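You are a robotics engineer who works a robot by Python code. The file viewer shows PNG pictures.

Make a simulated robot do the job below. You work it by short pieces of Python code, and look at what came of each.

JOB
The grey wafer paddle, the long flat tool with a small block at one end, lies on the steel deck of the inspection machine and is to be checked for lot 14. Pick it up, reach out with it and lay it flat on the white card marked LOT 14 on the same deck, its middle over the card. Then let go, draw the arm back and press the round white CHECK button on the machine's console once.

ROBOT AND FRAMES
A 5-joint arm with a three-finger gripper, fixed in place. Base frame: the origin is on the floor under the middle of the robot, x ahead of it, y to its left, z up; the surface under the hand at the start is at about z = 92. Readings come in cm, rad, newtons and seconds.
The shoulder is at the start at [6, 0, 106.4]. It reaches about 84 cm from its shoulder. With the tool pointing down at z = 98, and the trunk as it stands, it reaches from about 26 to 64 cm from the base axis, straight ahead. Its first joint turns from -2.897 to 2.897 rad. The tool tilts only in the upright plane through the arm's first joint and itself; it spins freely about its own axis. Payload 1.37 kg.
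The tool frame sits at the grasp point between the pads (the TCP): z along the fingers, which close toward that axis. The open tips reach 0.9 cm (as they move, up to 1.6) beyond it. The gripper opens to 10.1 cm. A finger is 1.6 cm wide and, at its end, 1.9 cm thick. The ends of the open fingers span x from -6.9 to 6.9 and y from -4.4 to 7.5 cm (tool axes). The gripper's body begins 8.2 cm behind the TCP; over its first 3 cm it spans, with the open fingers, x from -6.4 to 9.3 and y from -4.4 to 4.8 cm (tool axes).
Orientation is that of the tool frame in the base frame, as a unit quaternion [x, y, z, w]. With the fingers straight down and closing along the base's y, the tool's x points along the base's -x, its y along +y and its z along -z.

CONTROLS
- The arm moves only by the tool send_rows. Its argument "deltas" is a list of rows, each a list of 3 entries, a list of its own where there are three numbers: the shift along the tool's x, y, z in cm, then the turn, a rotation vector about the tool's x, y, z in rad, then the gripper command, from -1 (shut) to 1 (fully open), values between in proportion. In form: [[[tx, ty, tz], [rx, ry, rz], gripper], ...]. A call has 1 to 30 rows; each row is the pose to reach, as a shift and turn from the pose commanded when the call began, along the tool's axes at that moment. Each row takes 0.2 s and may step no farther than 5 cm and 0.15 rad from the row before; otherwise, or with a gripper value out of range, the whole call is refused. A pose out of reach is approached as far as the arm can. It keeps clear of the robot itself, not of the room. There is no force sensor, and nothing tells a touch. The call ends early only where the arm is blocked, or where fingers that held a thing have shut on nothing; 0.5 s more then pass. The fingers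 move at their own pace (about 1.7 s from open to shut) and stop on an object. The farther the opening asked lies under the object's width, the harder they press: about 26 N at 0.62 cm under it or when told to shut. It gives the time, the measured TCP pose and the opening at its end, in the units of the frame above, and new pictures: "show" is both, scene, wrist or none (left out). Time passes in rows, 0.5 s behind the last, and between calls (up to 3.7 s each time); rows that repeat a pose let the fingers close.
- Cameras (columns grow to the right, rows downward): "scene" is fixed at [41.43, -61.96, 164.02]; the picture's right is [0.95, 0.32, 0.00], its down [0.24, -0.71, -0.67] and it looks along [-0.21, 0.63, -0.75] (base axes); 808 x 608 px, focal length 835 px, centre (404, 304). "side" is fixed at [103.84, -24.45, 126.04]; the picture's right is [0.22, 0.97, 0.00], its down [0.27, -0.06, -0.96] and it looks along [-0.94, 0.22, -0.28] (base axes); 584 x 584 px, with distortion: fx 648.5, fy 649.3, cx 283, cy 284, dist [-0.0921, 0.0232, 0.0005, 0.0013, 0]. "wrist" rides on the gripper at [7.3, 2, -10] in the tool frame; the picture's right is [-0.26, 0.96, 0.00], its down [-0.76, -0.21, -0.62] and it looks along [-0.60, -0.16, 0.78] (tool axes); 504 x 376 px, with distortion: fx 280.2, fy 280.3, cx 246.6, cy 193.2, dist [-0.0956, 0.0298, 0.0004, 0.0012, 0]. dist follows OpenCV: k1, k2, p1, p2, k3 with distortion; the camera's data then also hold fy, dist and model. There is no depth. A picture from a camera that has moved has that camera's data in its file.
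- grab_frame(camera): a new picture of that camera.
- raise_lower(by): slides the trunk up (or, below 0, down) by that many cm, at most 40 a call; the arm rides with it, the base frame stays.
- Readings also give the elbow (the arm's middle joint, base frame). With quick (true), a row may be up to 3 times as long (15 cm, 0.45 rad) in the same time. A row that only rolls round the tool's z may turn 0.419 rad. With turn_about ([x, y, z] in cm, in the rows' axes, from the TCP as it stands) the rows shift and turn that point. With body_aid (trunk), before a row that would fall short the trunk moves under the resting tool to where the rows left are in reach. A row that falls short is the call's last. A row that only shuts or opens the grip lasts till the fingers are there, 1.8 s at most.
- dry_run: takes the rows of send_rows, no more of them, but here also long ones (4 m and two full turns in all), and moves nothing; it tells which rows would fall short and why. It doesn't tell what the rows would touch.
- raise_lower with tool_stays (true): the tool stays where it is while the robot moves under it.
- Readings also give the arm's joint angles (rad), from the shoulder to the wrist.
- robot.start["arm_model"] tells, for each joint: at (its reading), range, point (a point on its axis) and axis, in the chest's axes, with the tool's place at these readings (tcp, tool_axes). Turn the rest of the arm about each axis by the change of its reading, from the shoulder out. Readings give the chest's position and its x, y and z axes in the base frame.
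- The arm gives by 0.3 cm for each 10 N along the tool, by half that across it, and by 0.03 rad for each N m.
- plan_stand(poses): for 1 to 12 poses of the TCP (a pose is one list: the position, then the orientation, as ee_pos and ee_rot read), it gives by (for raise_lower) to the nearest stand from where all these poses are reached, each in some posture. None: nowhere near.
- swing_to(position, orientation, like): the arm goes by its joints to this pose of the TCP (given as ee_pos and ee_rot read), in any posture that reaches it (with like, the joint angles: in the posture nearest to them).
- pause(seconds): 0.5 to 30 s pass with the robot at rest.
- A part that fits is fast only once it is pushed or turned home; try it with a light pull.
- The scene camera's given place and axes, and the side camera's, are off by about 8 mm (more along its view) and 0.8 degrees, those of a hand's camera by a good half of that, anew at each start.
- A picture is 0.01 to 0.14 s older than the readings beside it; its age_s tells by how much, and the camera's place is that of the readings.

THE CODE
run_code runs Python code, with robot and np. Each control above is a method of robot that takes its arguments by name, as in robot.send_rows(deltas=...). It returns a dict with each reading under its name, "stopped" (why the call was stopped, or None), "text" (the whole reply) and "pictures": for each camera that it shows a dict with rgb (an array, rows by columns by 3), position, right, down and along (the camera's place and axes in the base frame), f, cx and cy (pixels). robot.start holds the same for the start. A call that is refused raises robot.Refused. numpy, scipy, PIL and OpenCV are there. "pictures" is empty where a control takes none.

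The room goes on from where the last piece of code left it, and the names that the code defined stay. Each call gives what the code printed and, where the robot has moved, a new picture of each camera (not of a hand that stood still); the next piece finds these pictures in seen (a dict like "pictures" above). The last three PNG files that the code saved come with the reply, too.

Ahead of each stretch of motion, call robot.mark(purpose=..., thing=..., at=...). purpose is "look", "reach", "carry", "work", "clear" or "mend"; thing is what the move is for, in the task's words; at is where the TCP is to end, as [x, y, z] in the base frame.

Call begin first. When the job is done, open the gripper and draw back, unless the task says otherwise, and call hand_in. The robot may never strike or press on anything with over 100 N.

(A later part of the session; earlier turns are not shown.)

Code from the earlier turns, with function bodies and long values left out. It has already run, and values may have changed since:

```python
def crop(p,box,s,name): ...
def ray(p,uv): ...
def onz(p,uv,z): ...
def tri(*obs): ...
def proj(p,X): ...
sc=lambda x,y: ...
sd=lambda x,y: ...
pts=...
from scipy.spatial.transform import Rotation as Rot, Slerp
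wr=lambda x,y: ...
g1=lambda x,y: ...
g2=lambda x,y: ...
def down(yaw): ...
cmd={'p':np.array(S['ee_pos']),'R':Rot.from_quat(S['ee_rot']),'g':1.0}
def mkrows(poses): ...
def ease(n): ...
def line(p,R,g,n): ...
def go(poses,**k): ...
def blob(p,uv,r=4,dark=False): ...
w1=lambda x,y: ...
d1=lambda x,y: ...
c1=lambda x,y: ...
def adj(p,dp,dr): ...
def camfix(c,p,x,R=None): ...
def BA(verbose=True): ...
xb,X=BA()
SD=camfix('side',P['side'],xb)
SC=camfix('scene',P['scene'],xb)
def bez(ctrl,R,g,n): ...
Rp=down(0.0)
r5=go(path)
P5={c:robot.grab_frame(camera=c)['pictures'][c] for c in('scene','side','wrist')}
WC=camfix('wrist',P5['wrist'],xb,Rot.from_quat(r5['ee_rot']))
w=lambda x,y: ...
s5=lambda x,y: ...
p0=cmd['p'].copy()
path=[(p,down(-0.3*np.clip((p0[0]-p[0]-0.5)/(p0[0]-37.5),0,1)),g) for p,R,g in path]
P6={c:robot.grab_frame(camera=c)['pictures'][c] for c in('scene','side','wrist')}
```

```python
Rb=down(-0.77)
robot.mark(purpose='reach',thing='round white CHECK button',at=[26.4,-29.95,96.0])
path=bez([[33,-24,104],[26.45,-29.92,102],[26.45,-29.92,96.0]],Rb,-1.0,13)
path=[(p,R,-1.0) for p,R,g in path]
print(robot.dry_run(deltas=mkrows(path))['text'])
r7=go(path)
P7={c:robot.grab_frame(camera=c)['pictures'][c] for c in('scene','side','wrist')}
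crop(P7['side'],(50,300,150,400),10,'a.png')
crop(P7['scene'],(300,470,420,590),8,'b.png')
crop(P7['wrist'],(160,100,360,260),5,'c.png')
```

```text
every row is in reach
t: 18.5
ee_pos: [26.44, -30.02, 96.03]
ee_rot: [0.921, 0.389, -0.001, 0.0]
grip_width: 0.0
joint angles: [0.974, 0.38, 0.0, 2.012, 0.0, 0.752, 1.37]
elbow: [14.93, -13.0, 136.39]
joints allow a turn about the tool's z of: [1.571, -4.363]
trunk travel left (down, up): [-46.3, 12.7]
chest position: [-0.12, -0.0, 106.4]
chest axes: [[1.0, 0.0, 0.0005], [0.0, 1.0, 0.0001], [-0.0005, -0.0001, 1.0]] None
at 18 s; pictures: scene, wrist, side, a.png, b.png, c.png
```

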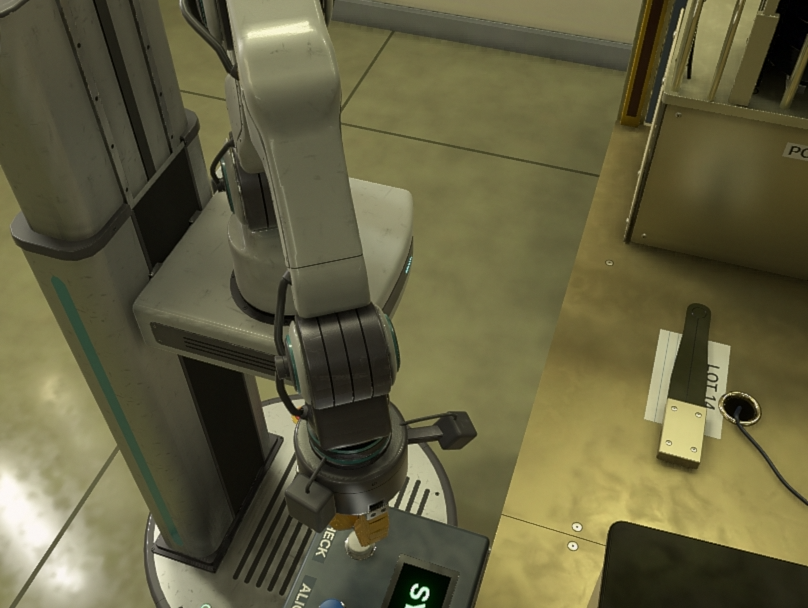

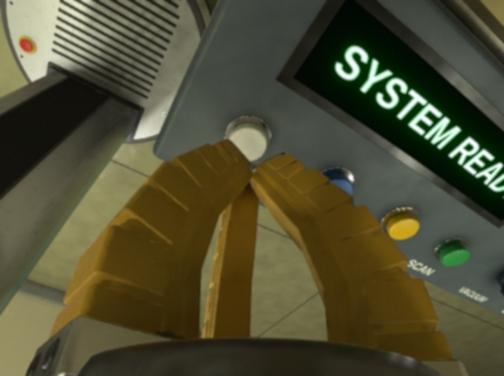

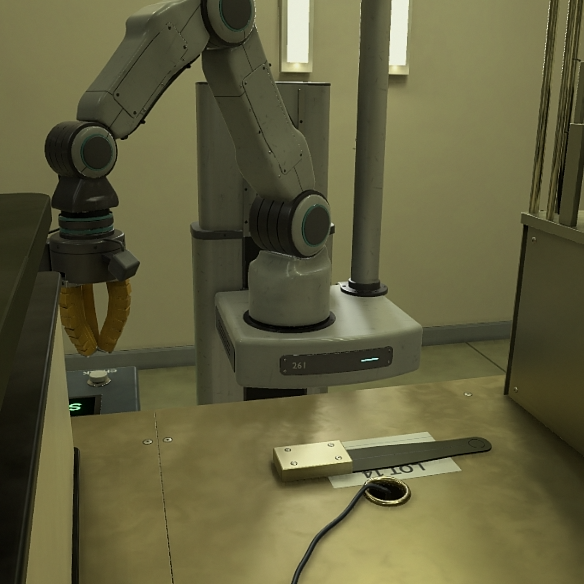

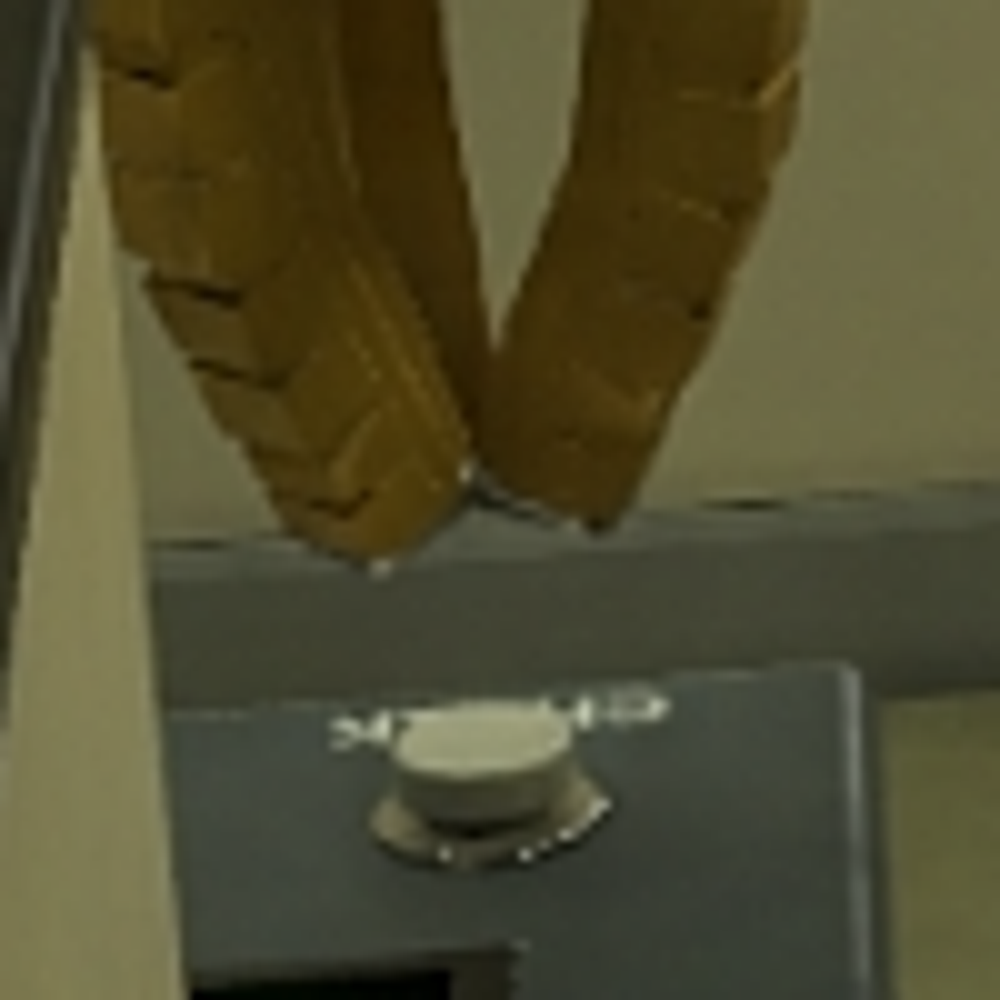

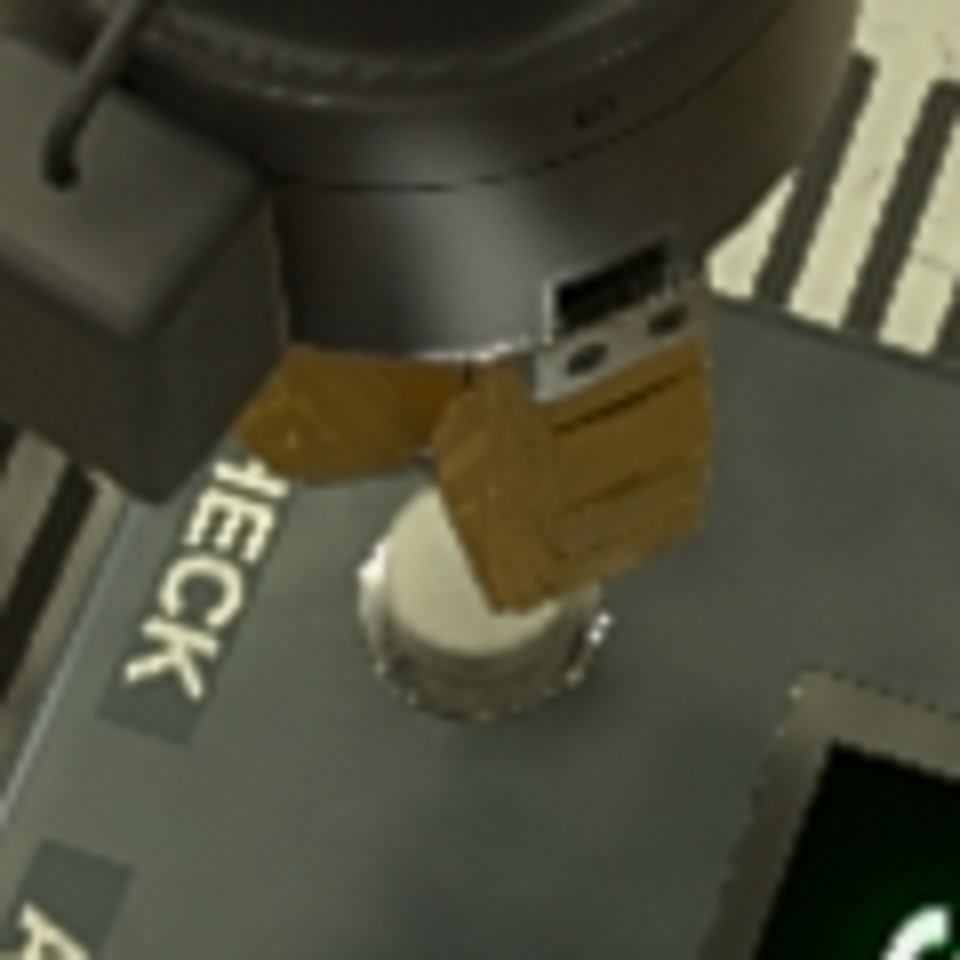

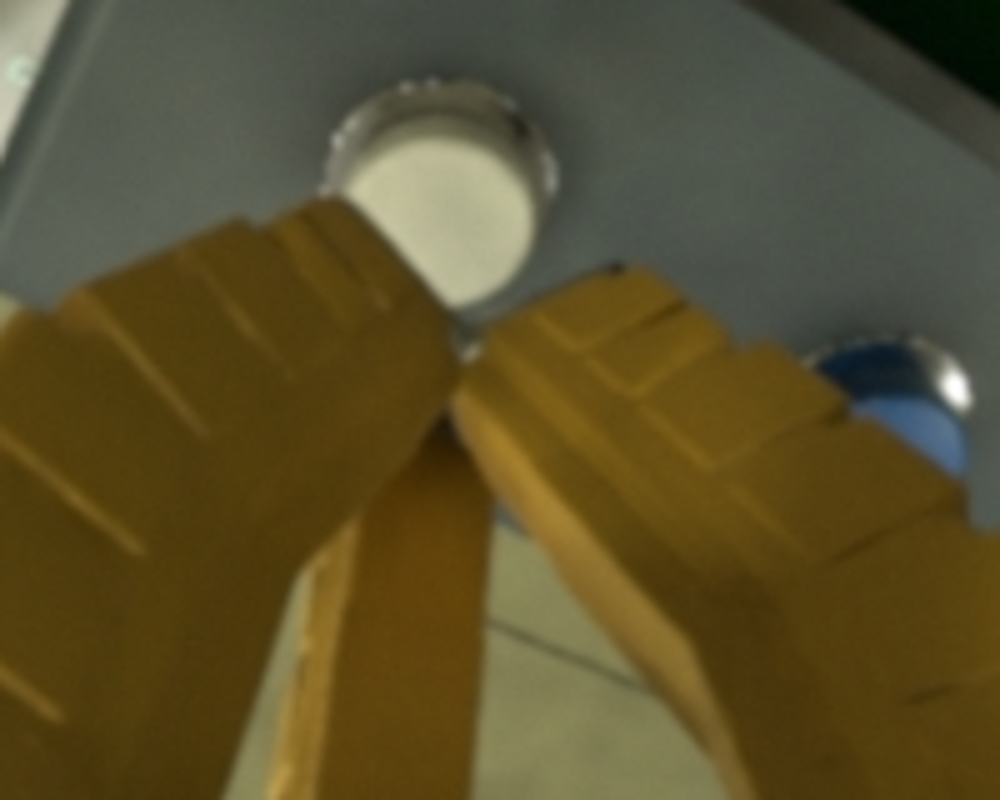

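```python
R7=Rot.from_quat(r7['ee_rot']);p7=np.array(r7['ee_pos'])
WC=camfix('wrist',P7['wrist'],xb,R7)
w=lambda x,y:(160+x/5,100+y/5); s7=lambda x,y:(50+x/10,300+y/10)
b=tri((WC,w(440,222)),(SD,s7(484,739)),(SC,pts['btn'][0]));print('btn',b)
print('bezel',tri((WC,w(440,185)),(SD,s7(490,815)),(SC,(300+484/8,470+603/8))))
for n,a,c in [('A corner',w(618,268),s7(377,570)),('C corner',w(335,195),s7(600,530)),('centre',w(466,350),s7(467,470))]:
    Y,e=tri((WC,a),(SD,c));print(n,Y,e,R7.inv().apply(Y-p7).round(2))
print('btn dia',np.linalg.norm(onz(SD,s7(393,748),91.9)-onz(SD,s7(573,728),91.9)))
print('console',tri((SC,(270+264/4,470+88/4)),(SD,(55+560/7,350+117/7))),tri((SC,(270+536/4,470+372/4)),(SD,(55+281/7,350+329/7))))
for z in(0,.5,1,1.5): print(z,(proj(SD,p7+R7.apply([0,0,z]))[0]-[50,300])*10,(proj(WC,p7+R7.apply([0,0,z]))[0]-[160,100])*5)
```

```text
btn (array([ 26.27, -29.91,  91.84]), [0.09, 0.06, 0.06])
bezel (array([ 26.24, -29.92,  90.79]), [0.08, 0.05, 0.06])
A corner [ 28.07 -30.83  94.93] [0.13, 0.13] [0.56 1.73 1.1 ]
C corner [ 27.45 -28.14  95.02] [0.13, 0.13] [ 2.05 -0.59  1.01]
centre [ 27.01 -29.75  95.76] [0.1, 0.1] [0.59 0.22 0.27]
btn dia 2.2363896890643957
console (array([ 21.98, -25.4 ,  90.61]), [0.01, 0.01]) (array([ 30.71, -30.27,  90.81]), [0.0, 0.0])
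0 [452.808 437.808] [468.285 430.14 ]
0.5 [455.895 475.167] [467.483 398.961]
1 [458.983 512.385] [466.726 369.574]
1.5 [462.071 549.462] [466.01  341.835]
at 18 s; pictures: none, as the robot has not moved
```

```python
robot.mark(purpose='work',thing='round white CHECK button',at=[26.3,-29.9,92.0])
q=np.array([26.3,-29.85]);q0=cmd['p'][:2].copy()
zs=[95.6,94.8,93.9,93.2,92.75,92.4,92.15,91.98]
path=[(np.r_[q0+(q-q0)*min(1,(i+1)/3),z],Rb,-1.0) for i,z in enumerate(zs)]
r8=go(path)
P8={c:robot.grab_frame(camera=c)['pictures'][c] for c in('side','wrist')}
crop(P8['side'],(50,300,150,400),10,'a.png')
crop(P8['wrist'],(160,100,360,260),5,'c.png')
```

```text
t: 20.1
ee_pos: [26.08, -29.92, 92.5]
ee_rot: [0.921, 0.389, 0.0, 0.001]
grip_width: 0.0
joint angles: [0.977, 0.45, 0.0, 2.065, 0.0, 0.625, 1.367]
elbow: [16.05, -14.65, 134.95]
joints allow a turn about the tool's z of: [1.571, -4.363]
trunk travel left (down, up): [-46.3, 12.7]
chest position: [-0.03, 0.06, 106.37]
chest axes: [[1.0, 0.0, 0.001], [0.0, 1.0, -0.0002], [-0.001, 0.0002, 1.0]] None
at 20 s; pictures: scene, wrist, side, a.png, c.png
```

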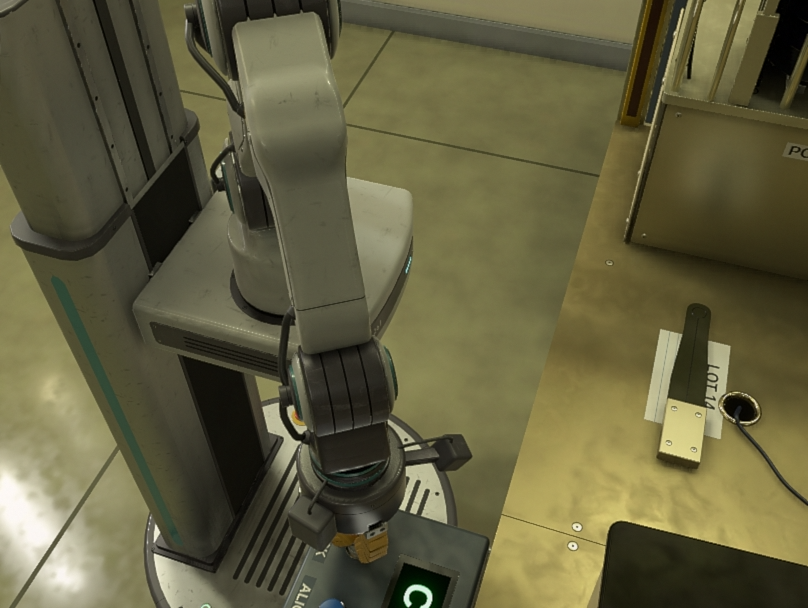

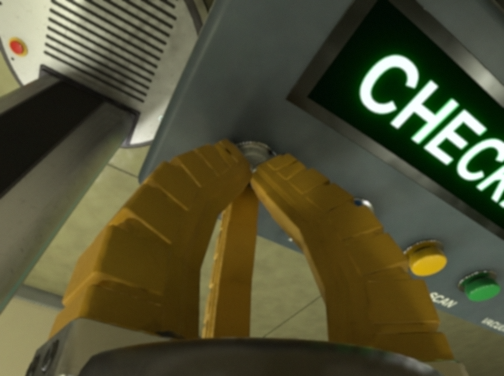

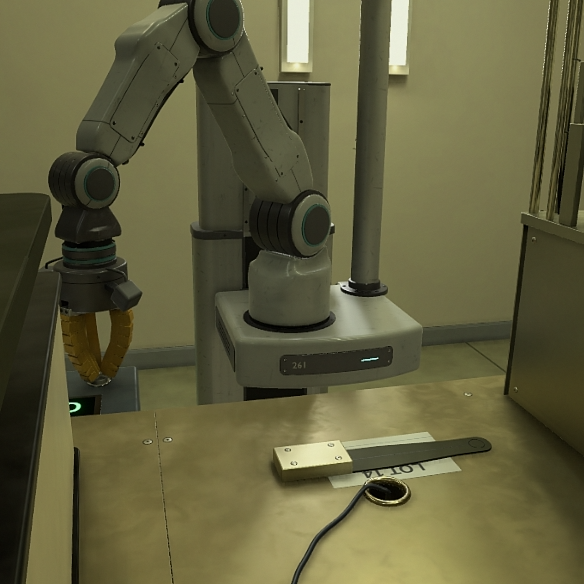

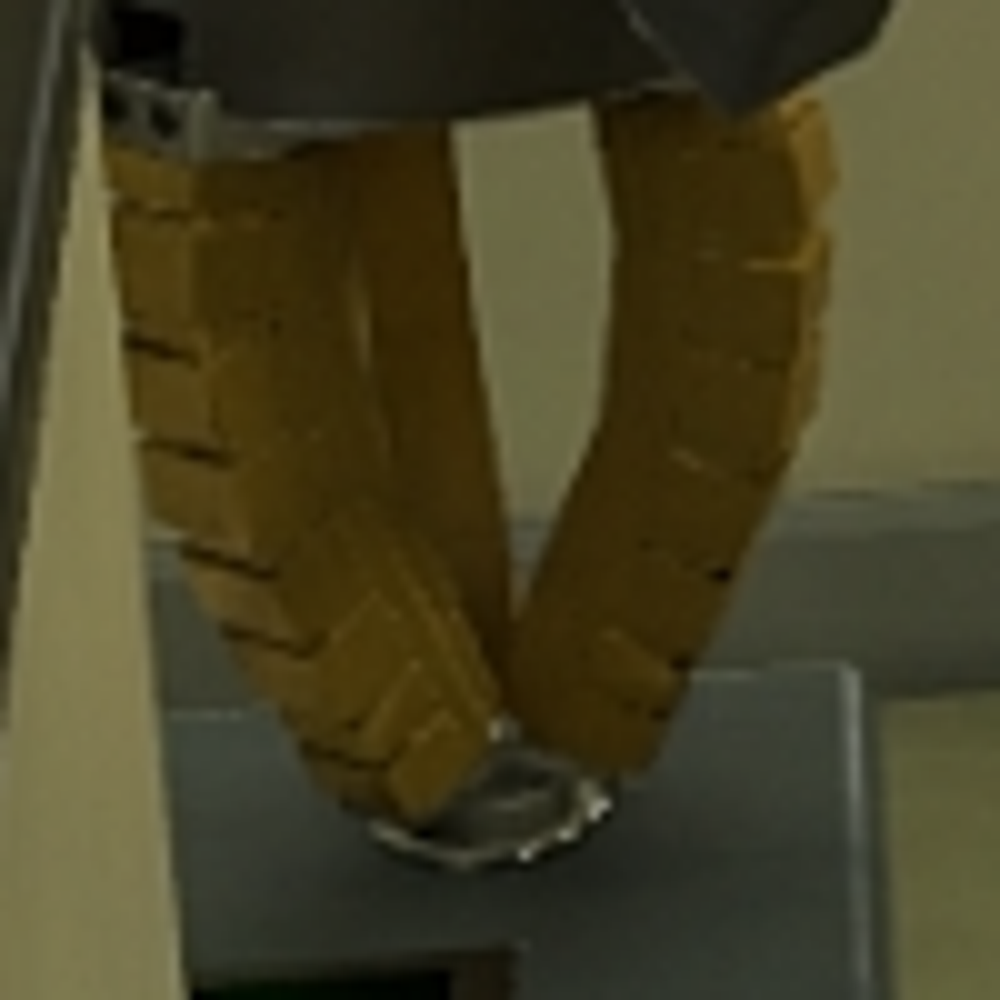

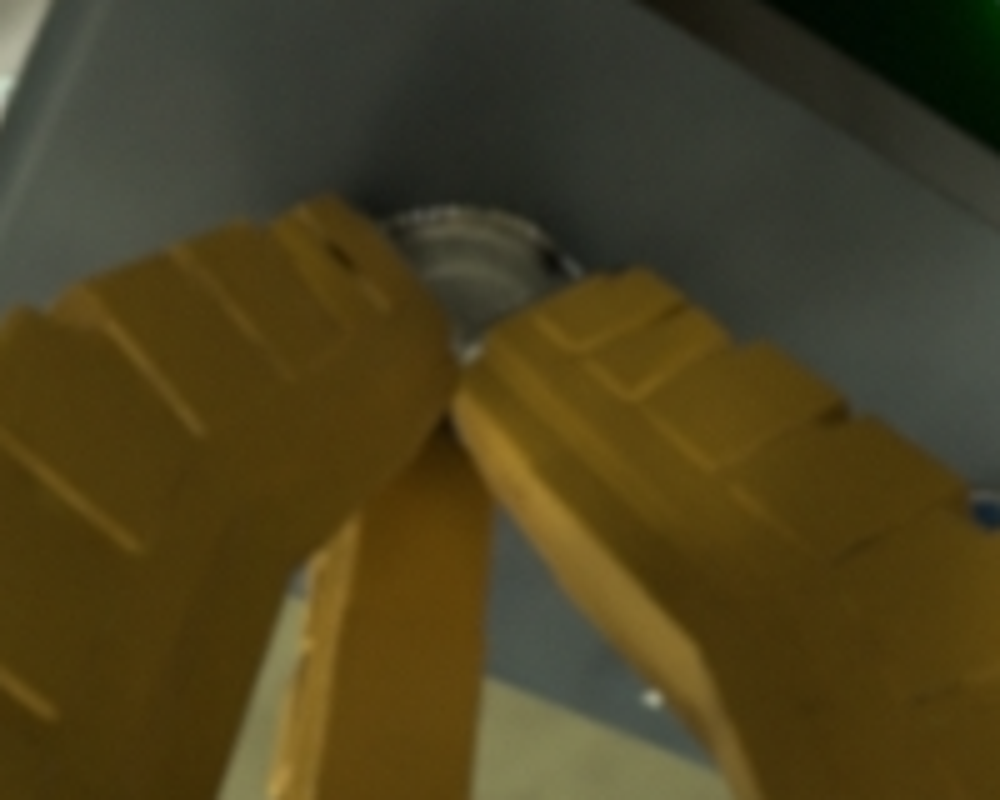

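```python
end=np.array([28.5,-25.0,108.0])
robot.mark(purpose='clear',thing='round white CHECK button',at=end.tolist())
p0=cmd['p'].copy()
path=bez([p0+[0,0,6],p0+[0,0,12],end],down(-0.63),-1.0,12)
path=[(p,R,1.0 if p[2]>96 else -1.0) for p,R,g in path]
print(robot.dry_run(deltas=mkrows(path))['text'])
r9=go(path)
P9={c:robot.grab_frame(camera=c)['pictures'][c] for c in('scene','side','wrist')}
crop(P9['wrist'],(0,0,504,376),2,'a.png')
```

```text
every row is in reach
t: 22.9
ee_pos: [28.34, -25.04, 108.09]
ee_rot: [0.892, 0.451, 0.001, 0.001]
grip_width: 9.89
joint angles: [0.841, 0.14, 0.0, 1.862, 0.0, 1.136, 1.363]
elbow: [11.39, -6.02, 139.09]
joints allow a turn about the tool's z of: [1.571, -4.363]
trunk travel left (down, up): [-46.3, 12.7]
chest position: [0.03, 0.02, 106.31]
chest axes: [[1.0, 0.0, 0.0006], [0.0, 1.0, -0.0001], [-0.0006, 0.0001, 1.0]] None
at 23 s; pictures: scene, wrist, side, a.png
```

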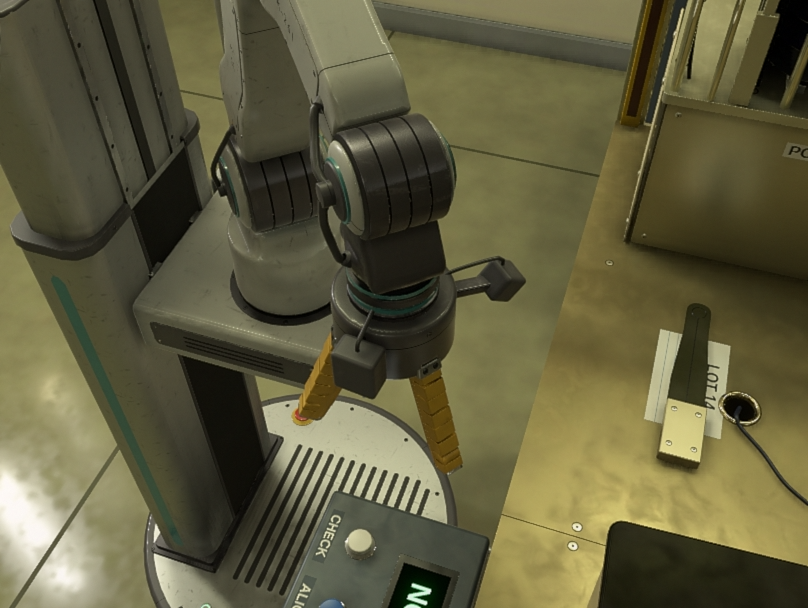

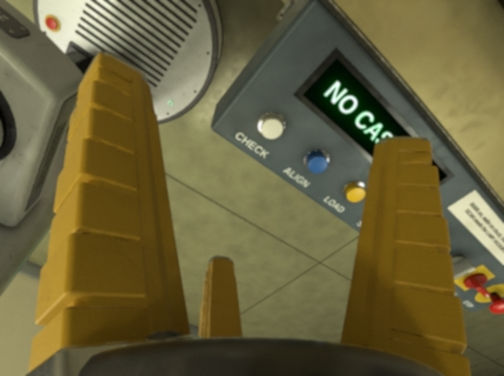

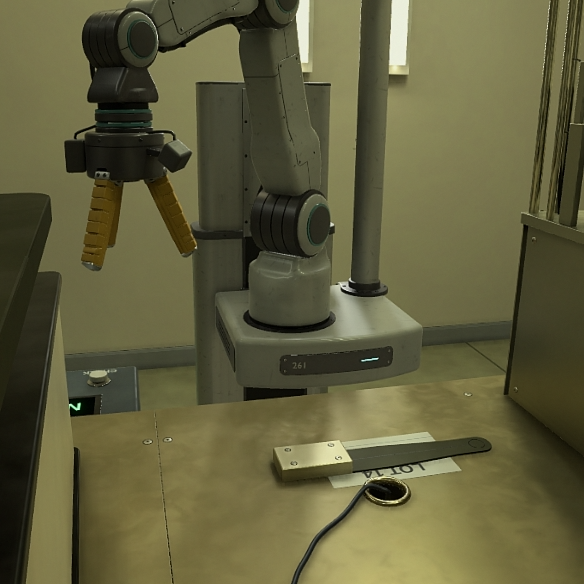

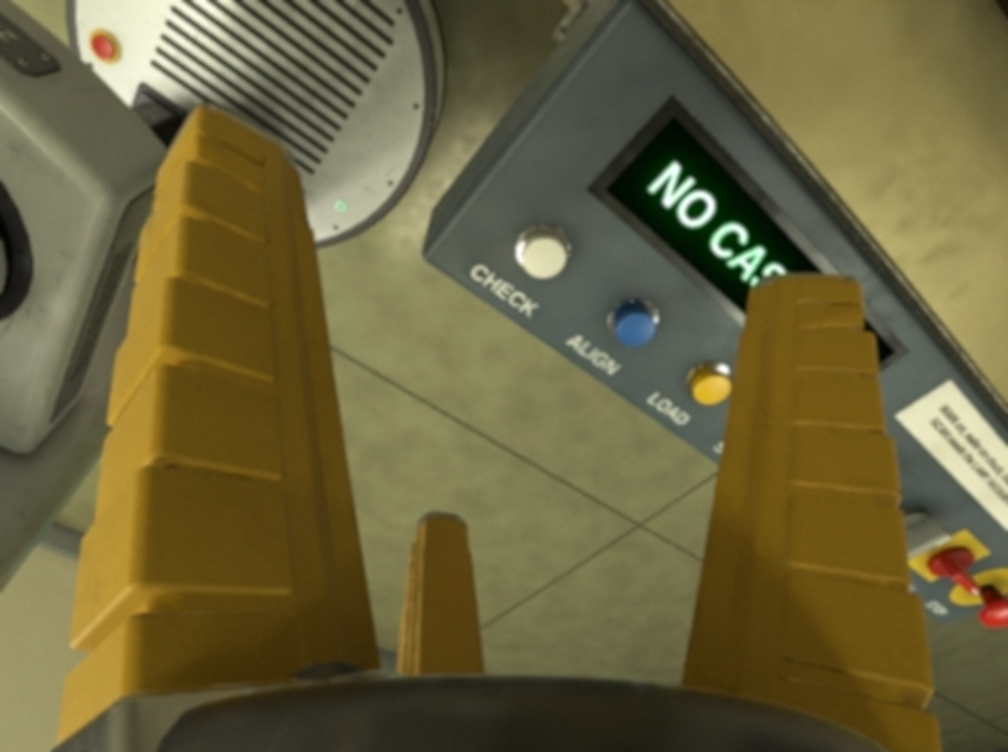

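Request:
hand_in()

```text
Handed in.
```

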